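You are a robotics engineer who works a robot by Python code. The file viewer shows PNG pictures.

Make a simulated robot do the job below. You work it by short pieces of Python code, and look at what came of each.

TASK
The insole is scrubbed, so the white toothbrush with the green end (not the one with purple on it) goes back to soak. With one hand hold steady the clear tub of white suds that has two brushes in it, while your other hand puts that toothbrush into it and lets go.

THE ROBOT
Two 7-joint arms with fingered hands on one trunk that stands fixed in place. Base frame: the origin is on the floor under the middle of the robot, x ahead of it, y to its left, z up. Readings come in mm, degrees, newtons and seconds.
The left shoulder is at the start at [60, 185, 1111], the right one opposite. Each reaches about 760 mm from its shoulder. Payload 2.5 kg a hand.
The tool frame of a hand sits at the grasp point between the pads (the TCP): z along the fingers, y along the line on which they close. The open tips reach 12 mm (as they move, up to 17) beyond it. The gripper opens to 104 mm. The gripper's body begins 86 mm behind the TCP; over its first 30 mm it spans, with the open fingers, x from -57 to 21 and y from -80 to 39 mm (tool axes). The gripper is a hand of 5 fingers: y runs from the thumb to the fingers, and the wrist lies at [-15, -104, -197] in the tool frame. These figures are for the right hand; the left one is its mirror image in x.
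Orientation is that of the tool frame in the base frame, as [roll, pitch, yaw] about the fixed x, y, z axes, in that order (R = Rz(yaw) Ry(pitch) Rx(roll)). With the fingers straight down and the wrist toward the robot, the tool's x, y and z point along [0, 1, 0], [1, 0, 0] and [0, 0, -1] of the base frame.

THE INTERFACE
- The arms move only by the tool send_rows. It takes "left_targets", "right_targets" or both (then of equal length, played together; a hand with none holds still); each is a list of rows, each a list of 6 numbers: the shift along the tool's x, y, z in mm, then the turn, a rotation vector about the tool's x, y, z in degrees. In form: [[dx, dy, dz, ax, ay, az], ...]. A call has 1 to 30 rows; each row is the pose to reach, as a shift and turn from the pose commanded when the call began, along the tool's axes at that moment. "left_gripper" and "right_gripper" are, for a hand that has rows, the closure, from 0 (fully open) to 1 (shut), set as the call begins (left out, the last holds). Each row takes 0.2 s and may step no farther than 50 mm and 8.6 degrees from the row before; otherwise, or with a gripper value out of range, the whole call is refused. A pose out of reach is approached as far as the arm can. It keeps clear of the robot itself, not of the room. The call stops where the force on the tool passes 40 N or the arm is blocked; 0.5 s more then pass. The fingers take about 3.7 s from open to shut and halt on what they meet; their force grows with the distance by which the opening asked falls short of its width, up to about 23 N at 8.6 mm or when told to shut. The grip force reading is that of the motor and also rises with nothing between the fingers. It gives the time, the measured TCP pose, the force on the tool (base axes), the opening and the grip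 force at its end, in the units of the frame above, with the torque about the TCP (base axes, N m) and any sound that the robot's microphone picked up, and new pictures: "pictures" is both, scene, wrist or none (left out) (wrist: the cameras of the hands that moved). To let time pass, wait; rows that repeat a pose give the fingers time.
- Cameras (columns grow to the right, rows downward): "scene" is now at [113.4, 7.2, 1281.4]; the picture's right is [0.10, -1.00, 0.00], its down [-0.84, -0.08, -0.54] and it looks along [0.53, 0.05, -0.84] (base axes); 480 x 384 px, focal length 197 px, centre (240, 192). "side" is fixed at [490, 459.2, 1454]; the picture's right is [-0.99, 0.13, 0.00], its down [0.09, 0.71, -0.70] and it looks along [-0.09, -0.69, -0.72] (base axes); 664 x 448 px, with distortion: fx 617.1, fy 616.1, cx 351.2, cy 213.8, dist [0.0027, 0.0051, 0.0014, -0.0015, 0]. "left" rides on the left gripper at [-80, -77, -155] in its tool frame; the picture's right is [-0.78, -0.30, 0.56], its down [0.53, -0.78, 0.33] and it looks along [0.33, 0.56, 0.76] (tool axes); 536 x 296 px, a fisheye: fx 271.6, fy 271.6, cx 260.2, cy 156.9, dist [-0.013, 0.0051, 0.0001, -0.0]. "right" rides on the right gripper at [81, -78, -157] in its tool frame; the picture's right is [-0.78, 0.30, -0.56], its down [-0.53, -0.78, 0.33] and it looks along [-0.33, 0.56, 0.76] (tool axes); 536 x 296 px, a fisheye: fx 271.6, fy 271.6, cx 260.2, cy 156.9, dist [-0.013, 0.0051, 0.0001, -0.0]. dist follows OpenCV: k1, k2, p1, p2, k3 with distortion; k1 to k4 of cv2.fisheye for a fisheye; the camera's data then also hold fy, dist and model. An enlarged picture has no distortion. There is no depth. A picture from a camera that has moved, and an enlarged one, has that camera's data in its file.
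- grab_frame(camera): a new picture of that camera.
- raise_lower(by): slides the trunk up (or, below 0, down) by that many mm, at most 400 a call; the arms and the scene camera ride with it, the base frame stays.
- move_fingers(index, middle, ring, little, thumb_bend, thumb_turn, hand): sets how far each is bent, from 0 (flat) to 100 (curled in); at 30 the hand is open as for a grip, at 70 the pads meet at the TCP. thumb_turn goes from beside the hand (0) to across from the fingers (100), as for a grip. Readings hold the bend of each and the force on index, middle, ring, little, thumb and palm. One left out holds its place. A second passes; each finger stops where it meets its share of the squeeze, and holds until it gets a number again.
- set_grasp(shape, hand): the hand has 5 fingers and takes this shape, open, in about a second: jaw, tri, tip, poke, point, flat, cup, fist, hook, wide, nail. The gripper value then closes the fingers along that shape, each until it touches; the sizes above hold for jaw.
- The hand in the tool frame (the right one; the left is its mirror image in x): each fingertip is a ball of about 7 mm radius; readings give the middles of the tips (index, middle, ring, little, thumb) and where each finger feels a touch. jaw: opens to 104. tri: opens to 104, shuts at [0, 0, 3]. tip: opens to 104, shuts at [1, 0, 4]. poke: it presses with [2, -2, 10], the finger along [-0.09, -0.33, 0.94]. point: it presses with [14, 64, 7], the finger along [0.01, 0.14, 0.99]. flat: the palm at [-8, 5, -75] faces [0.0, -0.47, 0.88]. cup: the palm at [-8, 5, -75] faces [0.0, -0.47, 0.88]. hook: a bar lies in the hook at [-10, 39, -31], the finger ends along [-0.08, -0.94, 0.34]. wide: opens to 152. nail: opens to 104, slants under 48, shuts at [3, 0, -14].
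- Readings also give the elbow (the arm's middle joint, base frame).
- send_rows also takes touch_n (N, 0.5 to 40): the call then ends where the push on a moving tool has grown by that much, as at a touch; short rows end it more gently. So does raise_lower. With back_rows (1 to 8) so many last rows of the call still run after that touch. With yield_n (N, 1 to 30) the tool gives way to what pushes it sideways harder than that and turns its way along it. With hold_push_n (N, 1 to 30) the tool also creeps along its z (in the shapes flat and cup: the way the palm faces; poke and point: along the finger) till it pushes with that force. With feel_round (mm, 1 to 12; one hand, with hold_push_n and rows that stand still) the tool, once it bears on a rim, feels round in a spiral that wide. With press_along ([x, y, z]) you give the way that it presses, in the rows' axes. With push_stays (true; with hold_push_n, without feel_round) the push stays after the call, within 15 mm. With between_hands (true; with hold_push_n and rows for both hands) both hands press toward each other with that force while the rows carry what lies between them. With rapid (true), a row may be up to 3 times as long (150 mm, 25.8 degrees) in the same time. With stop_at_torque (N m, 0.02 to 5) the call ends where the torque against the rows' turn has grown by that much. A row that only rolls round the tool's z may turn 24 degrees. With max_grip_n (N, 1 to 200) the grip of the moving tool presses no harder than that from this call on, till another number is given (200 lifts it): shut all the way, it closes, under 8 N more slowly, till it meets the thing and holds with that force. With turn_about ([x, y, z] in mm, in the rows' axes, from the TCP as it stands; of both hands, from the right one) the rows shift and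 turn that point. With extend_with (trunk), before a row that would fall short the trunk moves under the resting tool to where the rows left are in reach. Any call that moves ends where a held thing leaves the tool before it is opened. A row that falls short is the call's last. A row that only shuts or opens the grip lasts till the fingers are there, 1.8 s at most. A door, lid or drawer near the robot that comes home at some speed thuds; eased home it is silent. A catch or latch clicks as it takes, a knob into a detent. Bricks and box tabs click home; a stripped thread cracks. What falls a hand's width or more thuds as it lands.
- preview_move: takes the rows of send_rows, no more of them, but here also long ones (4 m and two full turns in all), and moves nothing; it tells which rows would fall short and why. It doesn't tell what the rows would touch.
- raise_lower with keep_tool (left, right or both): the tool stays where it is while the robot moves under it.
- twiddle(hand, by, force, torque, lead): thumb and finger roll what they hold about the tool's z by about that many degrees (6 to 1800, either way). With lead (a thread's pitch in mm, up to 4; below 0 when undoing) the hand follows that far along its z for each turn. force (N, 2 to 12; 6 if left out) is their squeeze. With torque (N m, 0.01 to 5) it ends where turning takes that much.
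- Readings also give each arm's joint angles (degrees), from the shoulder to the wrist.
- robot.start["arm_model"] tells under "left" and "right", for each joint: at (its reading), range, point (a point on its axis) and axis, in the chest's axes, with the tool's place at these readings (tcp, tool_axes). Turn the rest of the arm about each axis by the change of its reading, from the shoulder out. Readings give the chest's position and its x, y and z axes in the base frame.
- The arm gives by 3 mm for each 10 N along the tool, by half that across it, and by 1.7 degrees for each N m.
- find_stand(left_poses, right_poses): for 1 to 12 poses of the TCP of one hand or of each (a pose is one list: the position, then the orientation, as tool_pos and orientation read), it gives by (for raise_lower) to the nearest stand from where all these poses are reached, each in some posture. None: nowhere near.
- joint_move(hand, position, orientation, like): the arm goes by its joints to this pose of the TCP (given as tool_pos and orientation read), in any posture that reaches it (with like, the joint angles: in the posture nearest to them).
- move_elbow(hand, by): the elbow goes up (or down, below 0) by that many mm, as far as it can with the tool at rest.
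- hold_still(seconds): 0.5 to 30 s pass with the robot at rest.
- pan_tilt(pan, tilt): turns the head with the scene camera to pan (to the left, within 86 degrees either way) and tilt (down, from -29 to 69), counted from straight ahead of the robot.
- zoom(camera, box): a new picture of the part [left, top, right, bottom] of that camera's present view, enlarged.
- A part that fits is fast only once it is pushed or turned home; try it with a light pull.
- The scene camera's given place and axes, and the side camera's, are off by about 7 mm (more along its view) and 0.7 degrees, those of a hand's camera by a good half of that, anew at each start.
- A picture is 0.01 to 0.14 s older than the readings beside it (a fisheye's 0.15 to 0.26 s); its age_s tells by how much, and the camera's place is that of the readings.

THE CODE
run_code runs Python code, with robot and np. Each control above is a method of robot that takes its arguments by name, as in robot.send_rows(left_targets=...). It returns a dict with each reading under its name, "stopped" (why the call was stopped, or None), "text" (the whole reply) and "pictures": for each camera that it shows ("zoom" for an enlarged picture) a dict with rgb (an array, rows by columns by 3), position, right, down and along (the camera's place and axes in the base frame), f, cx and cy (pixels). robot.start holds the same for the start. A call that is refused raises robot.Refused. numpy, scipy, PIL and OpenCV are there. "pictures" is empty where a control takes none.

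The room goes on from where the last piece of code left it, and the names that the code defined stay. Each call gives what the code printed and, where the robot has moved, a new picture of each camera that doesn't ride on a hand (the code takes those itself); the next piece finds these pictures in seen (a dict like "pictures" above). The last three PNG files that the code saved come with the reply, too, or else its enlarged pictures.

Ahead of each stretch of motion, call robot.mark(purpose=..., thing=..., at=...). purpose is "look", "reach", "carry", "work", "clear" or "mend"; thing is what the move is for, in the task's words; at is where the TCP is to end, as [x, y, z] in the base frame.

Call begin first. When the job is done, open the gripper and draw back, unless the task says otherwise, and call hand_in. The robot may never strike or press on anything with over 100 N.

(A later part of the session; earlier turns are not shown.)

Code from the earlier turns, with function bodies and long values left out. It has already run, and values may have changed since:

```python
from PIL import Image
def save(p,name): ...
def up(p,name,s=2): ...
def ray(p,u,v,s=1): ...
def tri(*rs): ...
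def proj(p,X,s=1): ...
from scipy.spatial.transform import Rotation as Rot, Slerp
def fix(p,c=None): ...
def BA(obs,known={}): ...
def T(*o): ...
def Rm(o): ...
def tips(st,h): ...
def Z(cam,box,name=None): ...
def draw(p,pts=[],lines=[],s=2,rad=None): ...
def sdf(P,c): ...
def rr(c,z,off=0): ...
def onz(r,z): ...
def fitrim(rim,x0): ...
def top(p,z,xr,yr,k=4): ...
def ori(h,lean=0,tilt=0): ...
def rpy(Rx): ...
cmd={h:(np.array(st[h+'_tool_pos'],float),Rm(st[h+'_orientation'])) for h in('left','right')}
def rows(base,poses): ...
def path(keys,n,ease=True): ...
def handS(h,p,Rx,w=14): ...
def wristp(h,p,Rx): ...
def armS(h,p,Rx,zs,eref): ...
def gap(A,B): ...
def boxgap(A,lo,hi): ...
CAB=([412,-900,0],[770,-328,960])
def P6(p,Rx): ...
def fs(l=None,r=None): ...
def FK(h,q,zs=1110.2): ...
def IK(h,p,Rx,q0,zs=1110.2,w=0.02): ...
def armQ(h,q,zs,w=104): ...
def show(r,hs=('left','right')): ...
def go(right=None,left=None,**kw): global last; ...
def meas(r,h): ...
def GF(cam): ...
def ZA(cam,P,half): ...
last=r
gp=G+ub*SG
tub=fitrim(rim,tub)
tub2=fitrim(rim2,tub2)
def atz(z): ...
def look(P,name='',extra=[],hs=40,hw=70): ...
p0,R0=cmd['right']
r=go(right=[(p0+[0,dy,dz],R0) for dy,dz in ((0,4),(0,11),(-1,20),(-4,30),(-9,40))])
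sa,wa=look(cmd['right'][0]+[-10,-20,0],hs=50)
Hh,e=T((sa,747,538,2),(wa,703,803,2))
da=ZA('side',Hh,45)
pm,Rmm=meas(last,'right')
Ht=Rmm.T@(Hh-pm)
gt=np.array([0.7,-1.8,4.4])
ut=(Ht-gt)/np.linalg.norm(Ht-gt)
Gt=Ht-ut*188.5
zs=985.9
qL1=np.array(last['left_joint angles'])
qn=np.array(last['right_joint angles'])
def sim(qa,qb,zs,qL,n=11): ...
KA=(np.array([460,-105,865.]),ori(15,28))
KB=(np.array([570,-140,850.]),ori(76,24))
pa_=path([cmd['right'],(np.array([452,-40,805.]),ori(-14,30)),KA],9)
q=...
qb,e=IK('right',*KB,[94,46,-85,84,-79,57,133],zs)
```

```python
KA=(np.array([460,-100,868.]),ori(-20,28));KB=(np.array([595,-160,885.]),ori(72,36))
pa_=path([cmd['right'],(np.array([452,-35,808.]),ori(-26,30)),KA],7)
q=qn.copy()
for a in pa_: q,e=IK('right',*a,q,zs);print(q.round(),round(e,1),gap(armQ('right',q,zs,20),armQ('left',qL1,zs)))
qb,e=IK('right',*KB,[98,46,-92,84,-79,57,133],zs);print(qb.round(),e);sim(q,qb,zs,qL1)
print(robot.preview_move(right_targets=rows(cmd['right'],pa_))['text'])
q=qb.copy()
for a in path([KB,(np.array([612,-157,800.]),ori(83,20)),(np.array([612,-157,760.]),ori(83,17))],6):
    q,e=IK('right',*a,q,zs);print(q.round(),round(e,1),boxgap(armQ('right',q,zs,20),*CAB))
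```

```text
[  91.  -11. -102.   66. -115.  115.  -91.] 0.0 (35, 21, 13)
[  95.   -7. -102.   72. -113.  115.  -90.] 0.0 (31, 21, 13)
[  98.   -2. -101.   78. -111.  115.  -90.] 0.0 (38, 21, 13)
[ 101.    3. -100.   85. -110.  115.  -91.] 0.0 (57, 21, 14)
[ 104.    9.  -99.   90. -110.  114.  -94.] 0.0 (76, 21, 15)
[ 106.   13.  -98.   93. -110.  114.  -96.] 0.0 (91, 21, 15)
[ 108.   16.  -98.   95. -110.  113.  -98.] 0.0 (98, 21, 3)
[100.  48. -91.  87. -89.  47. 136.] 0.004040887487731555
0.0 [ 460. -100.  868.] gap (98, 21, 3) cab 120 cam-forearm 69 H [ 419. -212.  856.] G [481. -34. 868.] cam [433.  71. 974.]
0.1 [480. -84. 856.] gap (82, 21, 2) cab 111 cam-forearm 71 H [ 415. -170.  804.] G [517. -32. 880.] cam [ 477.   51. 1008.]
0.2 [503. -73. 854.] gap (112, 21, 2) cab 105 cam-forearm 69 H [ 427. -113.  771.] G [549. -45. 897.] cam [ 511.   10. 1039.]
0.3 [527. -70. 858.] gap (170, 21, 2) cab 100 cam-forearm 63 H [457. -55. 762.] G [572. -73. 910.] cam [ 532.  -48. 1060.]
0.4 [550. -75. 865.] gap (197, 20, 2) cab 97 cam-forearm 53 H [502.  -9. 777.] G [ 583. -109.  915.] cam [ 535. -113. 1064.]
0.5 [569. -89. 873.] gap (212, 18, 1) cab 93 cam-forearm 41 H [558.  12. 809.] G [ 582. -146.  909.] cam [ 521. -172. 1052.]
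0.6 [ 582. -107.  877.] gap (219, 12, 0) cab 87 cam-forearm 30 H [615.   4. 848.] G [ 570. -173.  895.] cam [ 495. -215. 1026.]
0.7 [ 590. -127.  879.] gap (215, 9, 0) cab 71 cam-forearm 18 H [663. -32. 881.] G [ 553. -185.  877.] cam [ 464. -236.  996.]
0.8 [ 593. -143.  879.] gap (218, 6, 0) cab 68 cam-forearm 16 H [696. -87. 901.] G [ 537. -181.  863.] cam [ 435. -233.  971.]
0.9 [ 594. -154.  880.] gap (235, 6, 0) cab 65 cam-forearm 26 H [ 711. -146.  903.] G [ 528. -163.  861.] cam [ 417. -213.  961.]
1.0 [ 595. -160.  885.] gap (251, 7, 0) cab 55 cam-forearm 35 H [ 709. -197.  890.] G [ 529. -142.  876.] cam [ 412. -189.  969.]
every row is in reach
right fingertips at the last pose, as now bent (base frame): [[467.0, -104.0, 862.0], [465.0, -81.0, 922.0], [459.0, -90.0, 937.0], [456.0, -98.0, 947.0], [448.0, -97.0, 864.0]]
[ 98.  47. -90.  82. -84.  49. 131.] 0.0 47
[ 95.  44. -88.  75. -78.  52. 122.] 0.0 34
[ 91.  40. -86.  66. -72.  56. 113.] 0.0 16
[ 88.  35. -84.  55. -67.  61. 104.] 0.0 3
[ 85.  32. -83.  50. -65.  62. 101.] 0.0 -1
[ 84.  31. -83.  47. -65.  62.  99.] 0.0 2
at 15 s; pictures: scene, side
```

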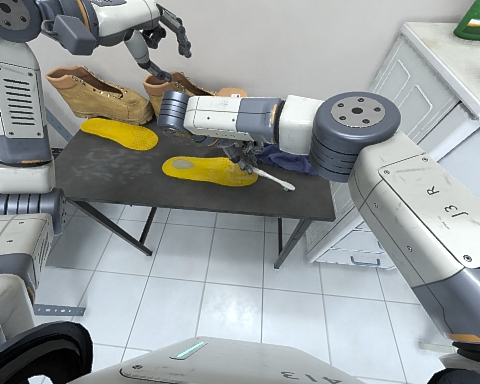

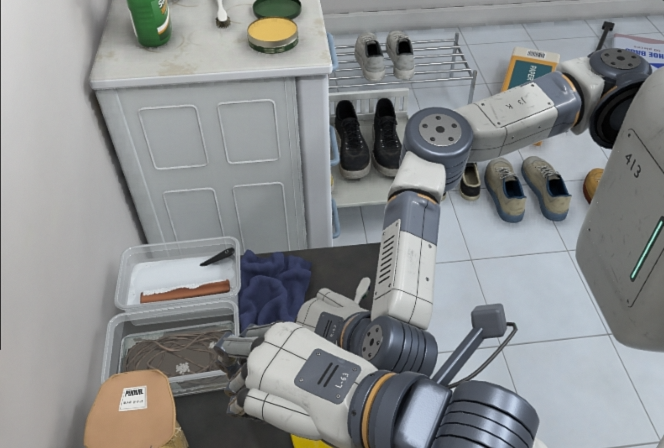

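```python
KA=(np.array([458,-110,872.]),ori(-12,28));KB=(np.array([600,-158,880.]),ori(76,28))
pa_=path([cmd['right'],(np.array([452,-42,808.]),ori(-23,30)),KA],7)
qa=qn.copy()
for a in pa_: qa,e=IK('right',*a,qa,zs);print(qa.round(),round(e,1),gap(armQ('right',qa,zs,20),armQ('left',qL1,zs)))
for like in ([115,43,-110,80,-79,47,150],[125,38,-125,80,-65,42,150]):
    qb,e=IK('right',*KB,like,zs);print(qb.round(),e);sim(qa,qb,zs,qL1)
    q=qb.copy()
    for a in path([KB,(np.array([612,-157,800.]),ori(83,20)),(np.array([612,-157,760.]),ori(83,17))],6):
        q,e=IK('right',*a,q,zs);print(q.round(),round(e,1),boxgap(armQ('right',q,zs,20),*CAB),FK('right',q,zs)[2][3].round())
print(robot.preview_move(right_targets=rows(cmd['right'],pa_))['text'])
```

```text
[  91.  -11. -102.   67. -116.  115.  -91.] 0.0 (37, 21, 13)
[  94.   -6. -101.   74. -114.  115.  -90.] 0.0 (37, 21, 13)
[  98.    0. -100.   82. -113.  115.  -91.] 0.0 (49, 21, 13)
[ 101.    7.  -99.   90. -113.  114.  -94.] 0.0 (71, 21, 14)
[ 104.   13.  -98.   96. -113.  113.  -97.] 0.0 (94, 21, 15)
[ 106.   18.  -97.  100. -113.  112. -101.] 0.0 (108, 21, 21)
[ 107.   21.  -96.  102. -113.  111. -104.] 0.0 (112, 21, 21)
[ 106.   43. -100.   74.  -66.   50.  121.] 0.010846416696119543
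0.0 [ 458. -110.  872.] gap (112, 21, 21) cab 111 cam-forearm 69 H [ 433. -227.  860.] G [469. -42. 872.] cam [407.  56. 978.]
0.1 [472. -94. 858.] gap (101, 21, 2) cab 108 cam-forearm 72 H [ 416. -188.  809.] G [502. -37. 881.] cam [ 455.   43. 1008.]
0.2 [490. -82. 853.] gap (117, 21, 2) cab 106 cam-forearm 71 H [ 414. -133.  776.] G [534. -47. 892.] cam [ 499.    7. 1036.]
0.3 [511. -76. 854.] gap (168, 21, 1) cab 105 cam-forearm 66 H [431. -72. 764.] G [560. -72. 902.] cam [ 530.  -47. 1054.]
0.4 [533. -78. 858.] gap (205, 20, 2) cab 103 cam-forearm 58 H [469. -21. 774.] G [ 575. -107.  904.] cam [ 544. -111. 1058.]
0.5 [553. -88. 863.] gap (219, 18, 1) cab 99 cam-forearm 47 H [524.   9. 800.] G [ 577. -143.  898.] cam [ 538. -172. 1048.]
0.6 [ 570. -105.  867.] gap (226, 17, 0) cab 92 cam-forearm 36 H [585.   9. 832.] G [ 568. -171.  885.] cam [ 516. -219. 1026.]
0.7 [ 581. -123.  868.] gap (220, 9, 0) cab 66 cam-forearm 26 H [643. -21. 861.] G [ 551. -185.  871.] cam [ 485. -243. 1001.]
0.8 [ 588. -139.  869.] gap (218, 6, 0) cab 59 cam-forearm 16 H [688. -72. 878.] G [ 535. -181.  861.] cam [ 455. -244.  981.]
0.9 [ 593. -150.  872.] gap (234, 6, 0) cab 68 cam-forearm 19 H [ 712. -133.  880.] G [ 527. -165.  863.] cam [ 435. -226.  975.]
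1.0 [ 600. -158.  880.] gap (254, 7, 0) cab 61 cam-forearm 29 H [ 716. -187.  868.] G [ 532. -144.  880.] cam [ 433. -203.  986.]
[103.  41. -99.  71. -64.  51. 117.] 0.0 51 [ 270. -350. 1033.]
[100.  39. -98.  66. -61.  53. 112.] 0.0 35 [ 278. -342. 1021.]
[ 96.  37. -97.  59. -58.  55. 105.] 0.0 19 [ 288. -331. 1008.]
[ 92.  34. -95.  53. -56.  58. 100.] 0.0 7 [ 295. -319.  994.]
[ 90.  32. -95.  49. -55.  58.  98.] 0.0 2 [ 299. -313.  984.]
[ 88.  31. -95.  47. -54.  59.  96.] 0.0 2 [ 302. -307.  976.]
[ 113.   41. -113.   74.  -56.   45.  117.] 0.011864223325635498
0.0 [ 458. -110.  872.] gap (112, 21, 21) cab 111 cam-forearm 69 H [ 433. -227.  860.] G [469. -42. 872.] cam [407.  56. 978.]
0.1 [470. -96. 856.] gap (101, 21, 2) cab 110 cam-forearm 72 H [ 414. -191.  809.] G [500. -38. 877.] cam [ 455.   43. 1004.]
0.2 [485. -84. 848.] gap (115, 21, 2) cab 111 cam-forearm 72 H [ 408. -138.  774.] G [530. -48. 886.] cam [ 498.    8. 1029.]
0.3 [505. -78. 847.] gap (163, 21, 1) cab 112 cam-forearm 67 H [422. -78. 760.] G [555. -72. 893.] cam [ 530.  -45. 1046.]
0.4 [526. -80. 849.] gap (203, 20, 2) cab 111 cam-forearm 59 H [457. -25. 767.] G [ 570. -106.  895.] cam [ 545. -108. 1050.]
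0.5 [545. -89. 854.] gap (219, 20, 2) cab 107 cam-forearm 49 H [511.   7. 791.] G [ 572. -142.  889.] cam [ 540. -170. 1040.]
0.6 [ 562. -104.  858.] gap (228, 17, 0) cab 98 cam-forearm 38 H [574.  10. 822.] G [ 563. -170.  878.] cam [ 518. -218. 1020.]
0.7 [ 575. -121.  861.] gap (222, 9, 0) cab 64 cam-forearm 29 H [634. -18. 851.] G [ 546. -184.  865.] cam [ 485. -243.  997.]
0.8 [ 583. -137.  864.] gap (219, 6, 0) cab 58 cam-forearm 22 H [682. -69. 870.] G [ 531. -181.  857.] cam [ 454. -244.  979.]
0.9 [ 591. -149.  869.] gap (234, 6, 0) cab 74 cam-forearm 24 H [ 709. -130.  875.] G [ 524. -165.  861.] cam [ 434. -227.  974.]
1.0 [ 600. -158.  880.] gap (254, 7, 0) cab 71 cam-forearm 31 H [ 716. -187.  868.] G [ 532. -144.  880.] cam [ 433. -203.  986.]
[ 110.   40. -112.   71.  -54.   46.  113.] 0.0 60 [ 268. -345. 1055.]
[ 106.   38. -110.   66.  -51.   49.  108.] 0.0 46 [ 277. -338. 1042.]
[ 101.   36. -108.   59.  -48.   52.  102.] 0.0 28 [ 287. -327. 1025.]
[  97.   33. -106.   53.  -46.   55.   97.] 0.0 14 [ 296. -317. 1010.]
[  94.   31. -106.   49.  -45.   55.   95.] 0.0 7 [ 300. -310.  998.]
[  92.   30. -106.   47.  -44.   56.   93.] 0.0 5 [ 303. -305.  990.]
every row is in reach
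right fingertips at the last pose, as now bent (base frame): [[466.0, -113.0, 866.0], [460.0, -91.0, 926.0], [455.0, -100.0, 941.0], [454.0, -108.0, 951.0], [445.0, -109.0, 868.0]]
at 15 s; pictures: scene, side
```

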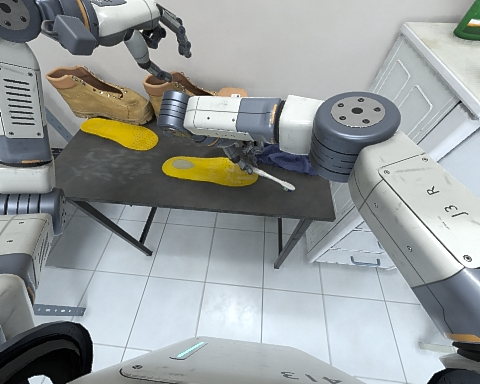

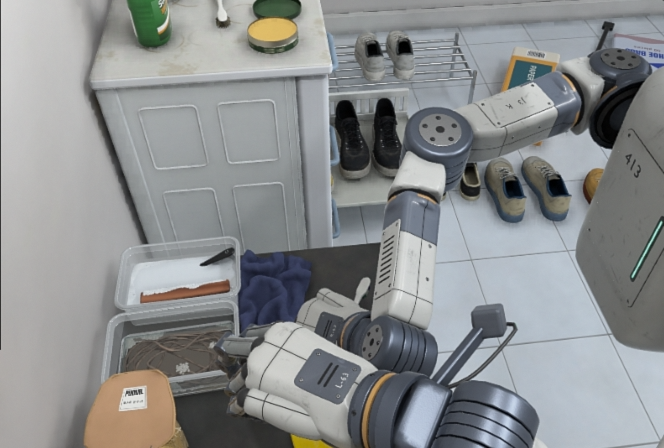

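```python
r=go(right=pa_);show(r,['right'])
qa=np.array(r['right_joint angles'])
qb,e=IK('right',*KB,[130,34,-135,74,-40,42,125],zs);print(qb.round(),e);sim(qa,qb,zs,qL1)
ok=(not r['stopped']) and r['right_finger forces'][0]>5 and min((lambda f:(f[0]+f[1]@Ht)[2])(FK('right',qa+(qb-qa)*t,zs)) for t in np.linspace(0,1,21))>745
if ok:
    try:
        r=robot.joint_move(hand='right',position=list(map(float,KB[0])),orientation=list(map(float,rpy(KB[1]))),like=list(map(float,qb)));last=r;show(r)
        cmd['right']=KB if not r['stopped'] else meas(r,'right')
    except robot.Refused as ex: print('refused',ex)
up(GF('right'),'b.png')
```

```text
stopped None t 16.4 chest [-0.8, -1.2, 984.2]
right {'tool_pos': [456.7, -109.4, 871.2], 'orientation': [-179.8, 28.0, 78.3], 'wrist_force': [-0.1, 0.1, 0.0], 'torque': [0.05, 0.03, 0.01], 'width': 1.9, 'grip_force': 9.6, 'shape': 'tip', 'bend': [66.0, 100.0, 100.0, 100.0, 67.0, 100.0], 'finger forces': [11.1, 0.1, 0.1, 0.0, 11.1, 0.0], 'fingertips': [[1.1, 8.5, 5.7], [-9.1, -1.1, -57.3], [-24.1, -5.9, -65.5], [-36.9, -4.8, -71.2], [-0.1, -13.1, 3.2]], 'touch': [[0.9, 3.5, 5.0], None, None, None, [0.3, -8.4, 4.5]], 'joint angles': [121.3, 17.8, -112.3, 102.7, -101.2, 97.3, -99.7], 'elbow': [288.1, -252.2, 1114.1]}
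["right joints allow a turn about the tool's z of: [80.0, -60.0]"]
[ 122.   37. -129.   74.  -40.   39.  109.] 0.004455525226087074
0.0 [ 457. -111.  870.] gap (113, 21, 21) cab 165 cam-forearm 73 H [ 432. -228.  859.] G [468. -43. 870.] cam [405.  55. 977.]
0.1 [465. -97. 855.] gap (104, 21, 2) cab 162 cam-forearm 75 H [ 407. -191.  808.] G [496. -39. 876.] cam [ 453.   41. 1004.]
0.2 [478. -84. 847.] gap (118, 21, 2) cab 159 cam-forearm 73 H [ 398. -135.  774.] G [525. -50. 884.] cam [ 497.    5. 1029.]
0.3 [496. -77. 846.] gap (167, 21, 1) cab 154 cam-forearm 68 H [410. -74. 763.] G [548. -74. 891.] cam [ 529.  -49. 1045.]
0.4 [517. -78. 850.] gap (206, 20, 2) cab 145 cam-forearm 61 H [447. -20. 771.] G [ 562. -107.  893.] cam [ 543. -112. 1048.]
0.5 [537. -86. 854.] gap (221, 18, 1) cab 137 cam-forearm 51 H [502.  12. 795.] G [ 564. -141.  887.] cam [ 537. -173. 1039.]
0.6 [ 555. -101.  859.] gap (227, 17, 0) cab 96 cam-forearm 42 H [567.  14. 826.] G [ 555. -167.  877.] cam [ 514. -219. 1019.]
0.7 [ 569. -118.  862.] gap (220, 9, 0) cab 65 cam-forearm 34 H [629. -15. 854.] G [ 540. -180.  865.] cam [ 482. -243.  997.]
0.8 [ 579. -134.  866.] gap (215, 6, 0) cab 59 cam-forearm 29 H [678. -66. 872.] G [ 526. -177.  858.] cam [ 452. -243.  980.]
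0.9 [ 589. -147.  871.] gap (232, 6, 0) cab 75 cam-forearm 29 H [ 707. -128.  876.] G [ 522. -162.  862.] cam [ 433. -226.  975.]
1.0 [ 600. -158.  880.] gap (254, 7, 0) cab 84 cam-forearm 33 H [ 716. -187.  868.] G [ 532. -144.  880.] cam [ 433. -203.  986.]
refused it found no way there; nothing moved
at 16 s; pictures: scene, side, b.png
```

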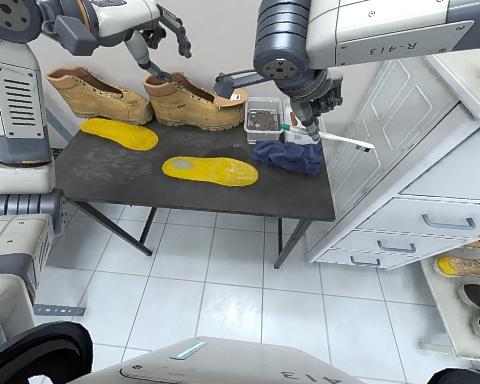

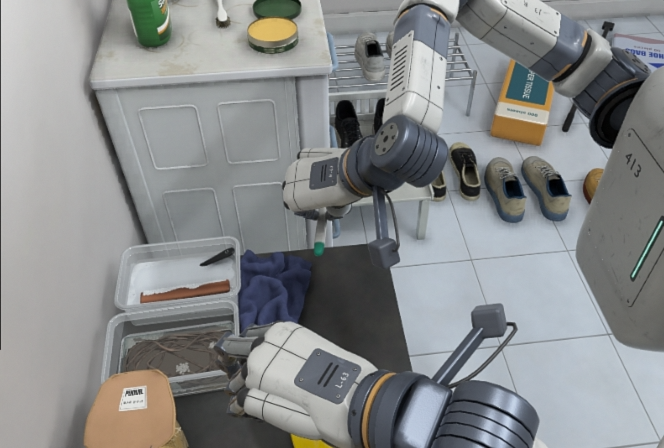

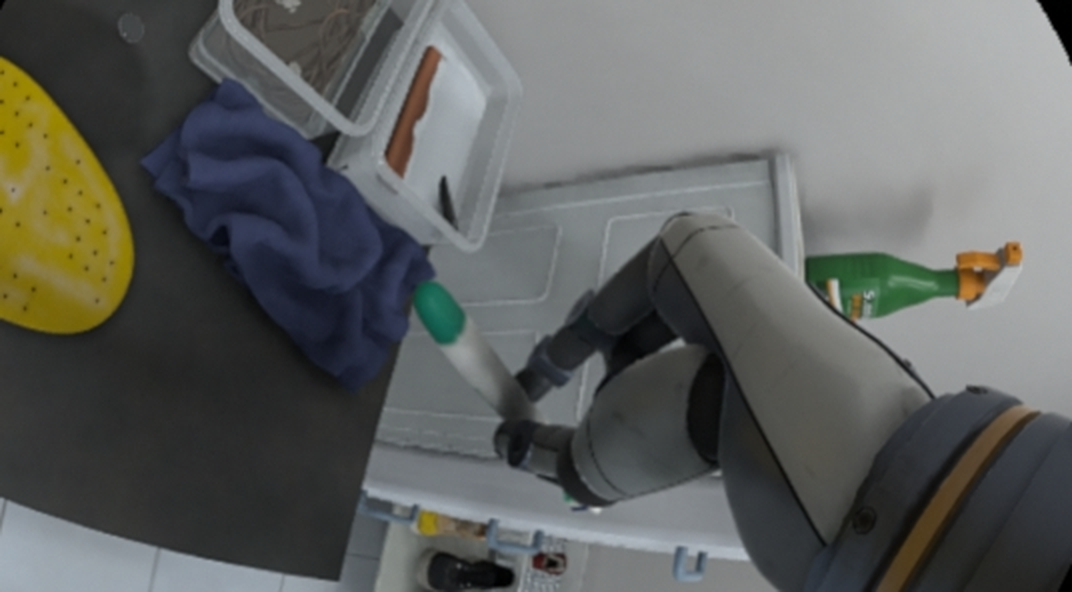

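```python
def jpath(qa,qb,n,K0,K1):
    f0=FK('right',qa,zs);f1=FK('right',qb,zs);out=[]
    s=np.arange(1,n+1)/n
    for t in s:
        p,Rx,_=FK('right',qa+(qb-qa)*t,zs);Rx=Rot.from_matrix(Rx).as_matrix()
        out.append((p+(1-t)*(K0[0]-f0[0])+t*(K1[0]-f1[0]),Rx))
    out[-1]=K1
    return out
def steps(b,ps):
    ps=[b]+ps
    return np.array([(np.linalg.norm(a[0]-c[0]),np.degrees(Rot.from_matrix(a[1].T@c[1]).magnitude())) for a,c in zip(ps[:-1],ps[1:])]).round(1)
jp=jpath(qa,qb,30,cmd['right'],KB);print(steps(cmd['right'],jp).T)
print(robot.preview_move(right_targets=rows(cmd['right'],jp))['text'])
print(robot.preview_move(right_targets=rows(cmd['right'],path([cmd['right'],KB],14)))['text'])
```

```text
[[ 8.   7.5  7.1  6.8  6.6  6.4  6.4  6.5  6.6  6.8  7.   7.2  7.4  7.5
   7.7  7.7  7.7  7.7  7.6  7.4  7.1  6.8  6.5  6.2  5.9  5.7  5.6  5.7
   6.   6.5]
 [ 8.3  8.7  8.8  8.9  9.   9.1  9.1  9.2  9.3  9.3  9.4  9.5  9.5  9.6
   9.6  9.7  9.7  9.8  9.8  9.8  9.9  9.9  9.9  9.9  9.9 10.  10.  10.
  10.  10. ]]
right hand would fall short: row 20, 21, 22, 23, 24, 25, 26, 27, 28, 29, 30 (row 20: joint 3, 7 at its end (1 is at the shoulder); short by 3.0 mm and 92.0 degrees; another posture of the arm reaches the last pose; with extend_with the robot looks for a place from which the rows are in reach)
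right fingertips at the last pose, as now bent (base frame): [[604.0, -150.0, 874.0], [581.0, -155.0, 934.0], [591.0, -160.0, 949.0], [599.0, -162.0, 959.0], [599.0, -171.0, 876.0]]
right hand would fall short: row 10, 11, 12, 13, 14 (row 10: joint 7 at its end (1 is at the shoulder); short by 11.0 mm and 6.0 degrees; another posture of the arm reaches the last pose; with extend_with the robot looks for a place from which the rows are in reach)
right fingertips at the last pose, as now bent (base frame): [[604.0, -150.0, 874.0], [581.0, -155.0, 934.0], [591.0, -160.0, 949.0], [599.0, -162.0, 959.0], [599.0, -171.0, 876.0]]
at 16 s; pictures: scene, side
```

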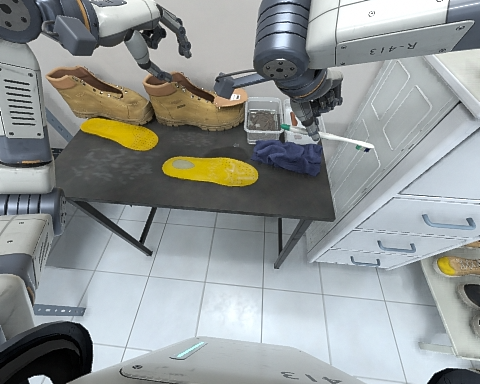

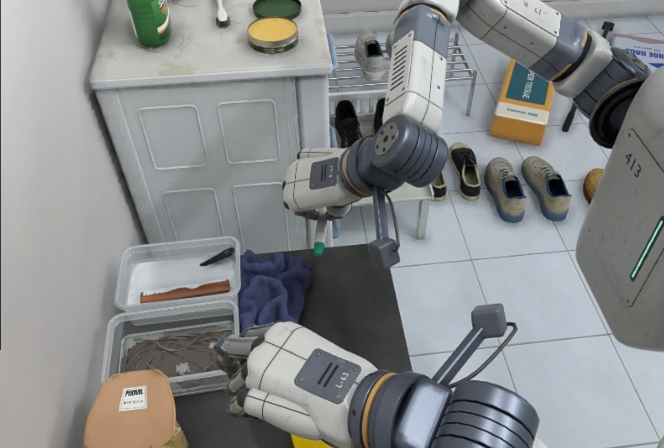

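```python
def rows(base,poses):
    p0,R0=base;out=[];pv=np.zeros(3)
    for p,Rx in poses:
        v=Rot.from_matrix(R0.T@Rx).as_rotvec(degrees=True);n=np.linalg.norm(v)
        if n>1e-6:
            v2=v*(n-360)/n
            if np.linalg.norm(v2-pv)<np.linalg.norm(v-pv): v=v2
        pv=v;out.append(list(map(float,np.r_[R0.T@(p-p0),v])))
    return out
rw=rows(cmd['right'],jp);print(np.round(rw[16:]))
print(robot.preview_move(right_targets=rw)['text'])
```

```text
[[ 36.  87.  -4.  56.  76. 123.]
 [ 32.  93.  -3.  60.  77. 132.]
 [ 28.  99.  -2.  64.  78. 142.]
 [ 23. 105.  -1.  69.  78. 151.]
 [ 18. 110.   1.  74.  78. 160.]
 [ 14. 115.   2.  78.  76. 170.]
 [  9. 120.   3.  84.  74. 180.]
 [  5. 124.   4.  89.  70. 189.]
 [  1. 128.   5.  95.  65. 199.]
 [ -3. 132.   5. 101.  57. 209.]
 [ -7. 136.   5. 107.  48. 218.]
 [-11. 140.   4. 114.  36. 227.]
 [-15. 144.   3. 121.  20. 234.]
 [-19. 149.   1. 128.  -0. 240.]]
every row is in reach
right fingertips at the last pose, as now bent (base frame): [[604.0, -150.0, 874.0], [581.0, -155.0, 934.0], [591.0, -160.0, 949.0], [599.0, -162.0, 959.0], [599.0, -171.0, 876.0]]
at 16 s; pictures: scene, side
```

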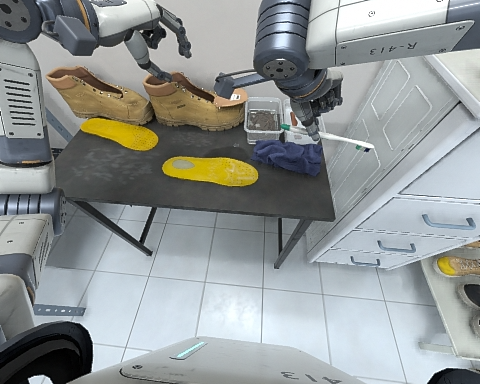

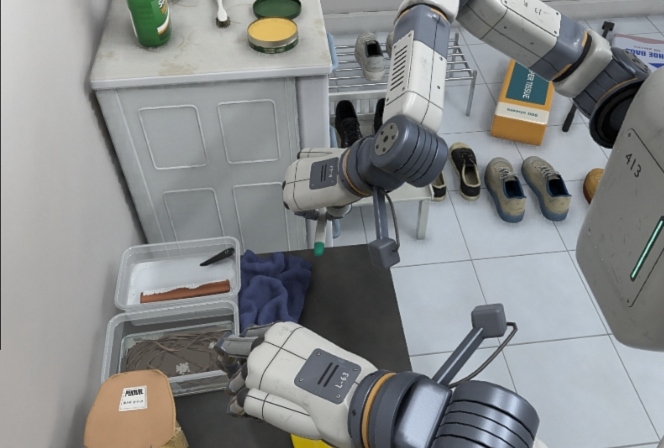

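```python
Rl=ori(-38,12,30);ML=np.array([584.5,-86.2,745.]);Pl=ML-Rl@np.array([0,0,3.5]);hl=np.array([np.cos(np.radians(-38)),np.sin(np.radians(-38)),0])
def bpose(head,hd,slope,tilt=0):
    Rx=ori(hd+90,31.5-slope,tilt);return np.array(head,float)-Rx@Ht,Rx
qLh,e=IK('left',Pl,Rl,[39,3,-38,82,22,-45,5],zs);print(qLh.round(),e,FK('left',qLh,zs)[2][[3,5]].round())
for head,hd,sl,ti in [((730,-166,716),-7,17,0),((730,-166,740),-7,9,0),((730,-168,716),-10,17,0),((730,-168,740),-10,9,0),((730,-166,716),-7,17,-5),((730,-166,740),-7,9,-5),((730,-164,740),-4,9,-7)]:
    K=bpose(head,hd,sl,ti);q,e=IK('right',*K,[100,28,-125,47,-30,52,90],zs);A=armQ('right',q,zs,24)
    print(head,hd,sl,ti,K[0].round(),(K[0]+K[1]@Gt).round(),q.round(),round(e,1),'gap',gap(A,armQ('left',qLh,zs,6)),'cab',boxgap(A,*CAB))
jp=jpath(qa,qb,38,cmd['right'],KB)
LH=(Pl-4*hl+[0,0,38],Rl)
lp=path([cmd['left'],(np.array([550,20,850.]),ori(-37,7,30)),LH],12);lp=[cmd['left']]*7+lp
q=qa+(qb-qa)*.5;ql=qL1.copy()
for a,b in zip(jp[19:],lp):
    q,e=IK('right',*a,q,zs);ql,e2=IK('left',*b,ql,zs);B=armQ('left',ql,zs,40)
    br=np.array([np.r_[a[0]+a[1]@(Gt+(Ht-Gt)*t),10] for t in np.linspace(0,1,12)])
    print(b[0].round(),gap(armQ('right',q,zs,20),B),gap(br,B),'boot',boxgap(B,[620,30,700],[770,600,850]),'low',round((B[:31,2]-B[:31,3]).min()))
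for base,ps in ((cmd['right'],jp[:19]),(jp[18],jp[19:]),(cmd['left'],lp)):
    d=np.diff(np.r_[np.zeros((1,6)),rows(base,ps)],axis=0);print(np.linalg.norm(d[:,:3],axis=1).max(),np.linalg.norm(d[:,3:],axis=1).max())
print(robot.preview_move(right_targets=rows(cmd['right'],jp[1:19:2]+jp[19:]+[KB]),left_targets=rows(cmd['left'],[cmd['left']]*9+lp+[(Pl,Rl)]))['text'])
```

```text
[ 42.   6. -34.  75.  49. -43. -11.] 0.01212204689820472 [[253. 201. 797.]
 [472.  73. 860.]]
(730, -166, 716) -7 17 0 [ 618. -152.  755.] [ 551. -147.  771.] [  95.   23. -121.   36.  -26.   59.   87.] 0.0 gap (12, 2, 2) cab 24
(730, -166, 740) -7 9 0 [ 613. -152.  763.] [ 545. -146.  770.] [ 101.   32. -123.   57.  -30.   43.   88.] 0.0 gap (7, 2, 2) cab 12
(730, -168, 716) -10 17 0 [ 618. -148.  755.] [ 552. -140.  771.] [  96.   24. -122.   41.  -26.   54.   91.] 0.0 gap (10, 2, 2) cab 25
(730, -168, 740) -10 9 0 [ 614. -148.  763.] [ 546. -139.  770.] [ 102.   31. -125.   60.  -31.   39.   93.] 0.0 gap (3, 2, 2) cab 17
(730, -166, 716) -7 17 -5 [ 618. -149.  755.] [ 551. -142.  771.] [  97.   20. -124.   37.  -29.   58.   90.] 0.0 gap (8, 2, 1) cab 41
(730, -166, 740) -7 9 -5 [ 614. -150.  763.] [ 545. -144.  770.] [ 103.   28. -127.   57.  -33.   43.   92.] 0.0 gap (3, 2, 2) cab 29
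(730, -164, 740) -4 9 -7 [ 613. -153.  763.] [ 544. -150.  770.] [ 103.   28. -126.   55.  -34.   46.   89.] 0.0 gap (6, 2, 2) cab 31
[530. 175. 950.] (229, 18, 2) (196, 11, 0) boot 124 low 818
[530. 175. 950.] (232, 18, 2) (187, 11, 0) boot 124 low 818
[530. 175. 950.] (233, 12, 0) (181, 11, 0) boot 124 low 818
[530. 175. 950.] (230, 12, 0) (179, 11, 0) boot 124 low 818
[530. 175. 950.] (228, 12, 0) (181, 11, 0) boot 124 low 818
[530. 175. 950.] (228, 12, 0) (185, 11, 0) boot 124 low 818
[530. 175. 950.] (227, 6, 0) (194, 11, 0) boot 124 low 818
[531. 162. 941.] (210, 6, 0) (190, 11, 0) boot 117 low 812
[532. 145. 930.] (189, 6, 0) (185, 11, 0) boot 107 low 804
[534. 123. 916.] (166, 6, 0) (178, 11, 0) boot 96 low 795
[537.  99. 901.] (143, 6, 0) (171, 11, 0) boot 82 low 786
[541.  73. 884.] (120, 6, 1) (161, 9, 0) boot 69 low 777
[545.  45. 866.] (101, 6, 1) (145, 7, 0) boot 56 low 769
[550.  18. 849.] (85, 5, 1) (127, 6, 0) boot 46 low 762
[556.  -8. 832.] (69, 4, 2) (108, 4, 1) boot 32 low 757
[563. -32. 817.] (56, 2, 2) (89, 4, 1) boot 25 low 755
[570. -53. 804.] (47, 2, 2) (73, 3, 2) boot 32 low 755
[576. -69. 794.] (45, 1, 2) (62, 3, 2) boot 33 low 756
[580. -82. 786.] (47, 1, 2) (57, 3, 2) boot 40 low 758
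6.377851174171209 7.699743097966997
6.1183464986476865 7.977701195512884
32.868879129411305 1.4149874027976674
every row is in reach
left fingertips at the last pose, as now bent (base frame): [[600.0, -107.0, 763.0], [611.0, -96.0, 760.0], [583.0, -38.0, 789.0], [589.0, -25.0, 792.0], [567.0, -71.0, 733.0]]
right fingertips at the last pose, as now bent (base frame): [[604.0, -150.0, 874.0], [581.0, -155.0, 934.0], [591.0, -160.0, 949.0], [599.0, -162.0, 959.0], [599.0, -171.0, 876.0]]
at 16 s; pictures: scene, side
```

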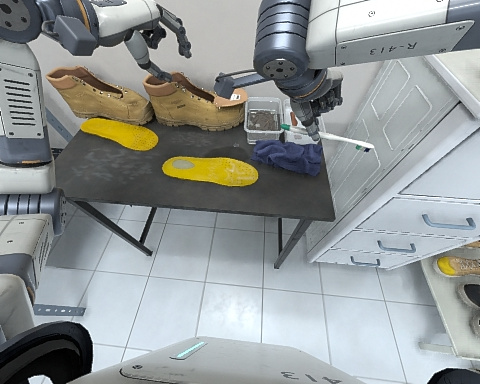

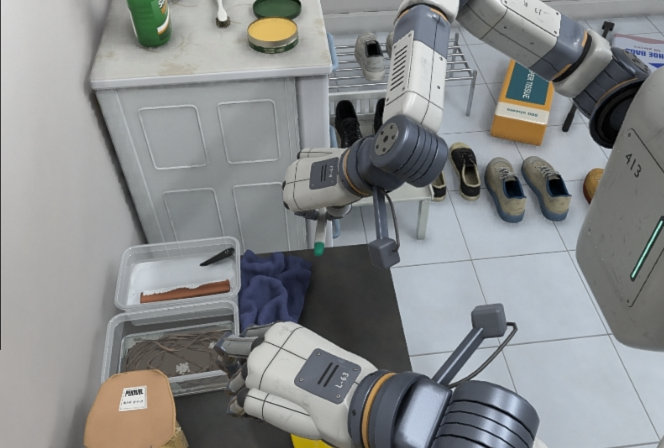

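```python
robot.mark(purpose='carry',thing='the white toothbrush with the green end',at=list(map(float,KB[0])))
r=go(right=jp[:19]);show(r,['right'])
if not r['stopped'] and r['right_finger forces'][0]>5 and np.linalg.norm(meas(r,'right')[0]-jp[18][0])<8:
    robot.mark(purpose='reach',thing='the clear tub of white suds with two brushes',at=list(map(float,Pl)))
    r=go(right=jp[19:],left=lp,left_gripper=0.69);show(r)
up(GF('left'),'a.png');up(GF('right'),'b.png')
```

```text
stopped None t 20.7 chest [0.2, -0.5, 984.2]
right {'tool_pos': [537.5, -86.6, 854.7], 'orientation': [-132.9, -8.2, -42.6], 'wrist_force': [0.4, 0.4, -0.5], 'torque': [-0.02, -0.02, 0.01], 'width': 1.9, 'grip_force': 10.7, 'shape': 'tip', 'bend': [66.0, 100.0, 100.0, 100.0, 67.0, 100.0], 'finger forces': [11.3, 0.0, 0.1, 0.1, 11.2, 0.0], 'fingertips': [[1.1, 8.5, 5.7], [-9.1, -1.1, -57.3], [-24.1, -5.9, -65.5], [-36.9, -4.8, -71.2], [-0.1, -13.1, 3.2]], 'touch': [[0.5, 3.7, 4.5], None, None, None, [0.5, -8.7, 3.9]], 'joint angles': [106.8, 32.1, -98.6, 88.0, -85.1, 82.0, 7.3], 'elbow': [291.0, -314.1, 1050.9]}
["right joints allow a turn about the tool's z of: [350.0, -100.0]"]
stopped None t 25.3 chest [0.2, -0.5, 984.3]
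left {'tool_pos': [582.2, -81.7, 789.6], 'orientation': [149.1, 10.0, 46.1], 'wrist_force': [-0.9, -0.2, -0.1], 'torque': [0.01, 0.02, 0.0], 'width': 31.4, 'grip_force': 0.0, 'shape': 'tri', 'bend': [57.0, 58.0, 95.0, 96.0, 57.0, 100.0], 'finger forces': [0.1, 0.0, 0.0, 0.0, 0.0, 0.0], 'fingertips': [[-9.4, 22.3, 3.8], [9.4, 22.8, 3.4], [25.2, -6.7, -55.4], [36.6, -8.1, -60.7], [-0.6, -22.8, 2.9]], 'joint angles': [49.0, 11.4, -41.2, 80.0, 50.4, -43.7, 0.0], 'elbow': [272.4, 226.2, 822.4]}
right {'tool_pos': [600.1, -158.2, 878.0], 'orientation': [179.8, 28.0, 165.8], 'wrist_force': [-0.4, 0.7, 0.3], 'torque': [0.0, 0.03, 0.0], 'width': 1.9, 'grip_force': 10.6, 'shape': 'tip', 'bend': [66.0, 100.0, 100.0, 100.0, 67.0, 100.0], 'finger forces': [11.2, 0.1, 0.0, 0.0, 11.2, 0.0], 'fingertips': [[1.1, 8.5, 5.7], [-9.1, -1.1, -57.3], [-24.1, -5.9, -65.5], [-36.9, -4.8, -71.2], [-0.1, -13.1, 3.2]], 'touch': [[1.4, 3.4, 5.1], None, None, None, [-0.4, -7.9, 4.2]], 'joint angles': [100.8, 43.3, -91.9, 73.7, -72.2, 53.6, 122.0], 'elbow': [267.8, -356.8, 1024.6]}
["left joints allow a turn about the tool's z of: [60.0, -70.0]", "right joints allow a turn about the tool's z of: [20.0, -50.0]"]
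at 25 s; pictures: scene, side, a.png, b.png
```

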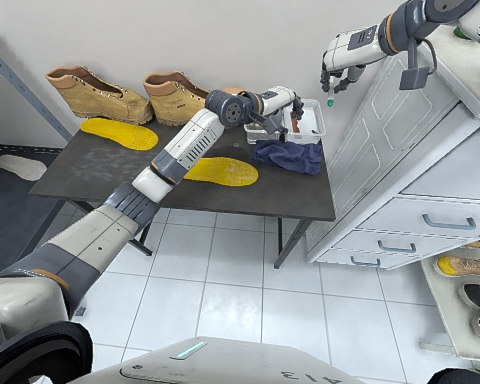

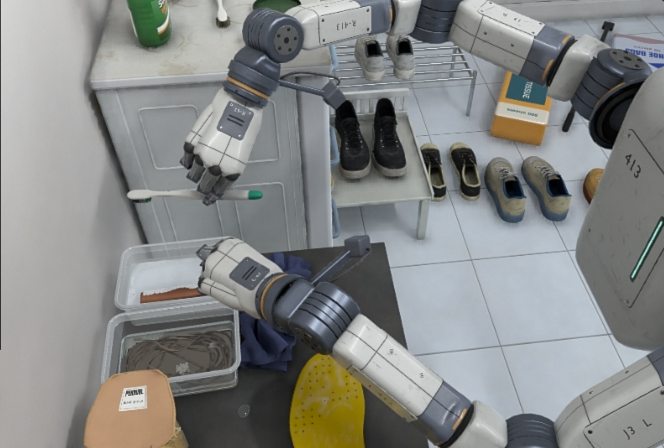

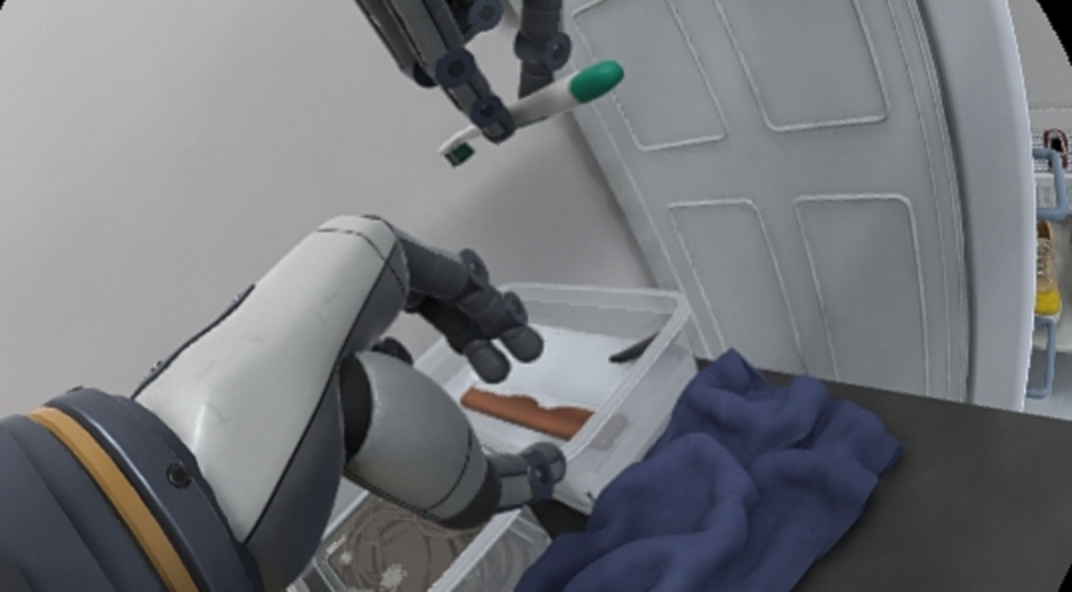

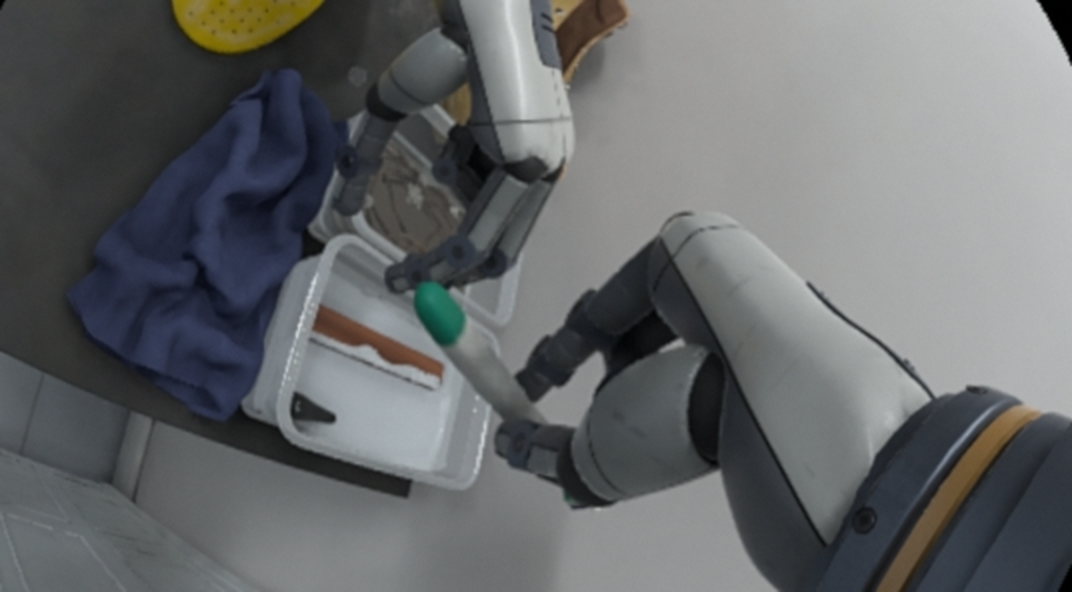

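```python
r3=last;t3=tips(r3,'left');print(t3.round(1))
la=ZA('left',[585,-110,765],75);ra=ZA('right',[610,-110,760],80);sb=ZA('scene',[590,-110,765],40)
ln=[rr(tub[:6],tub[6]),rr(tub[:6],tub[6]+1,-7),rr(tub2[:6],tub2[6])]
for p,n in ((la,'a'),(ra,'b'),(sb,'c')): Image.fromarray(draw(p,t3[[0,1,4]],ln,rad=6.5)).save(n+'.png')
```

```text
[[ 592.  -102.   799.3]
 [ 605.   -88.7  796.6]
 [ 580.1  -34.6  828.7]
 [ 585.5  -23.3  830.4]
 [ 567.1  -71.4  775.7]]
at 25 s; pictures: a.png, b.png, c.png
```

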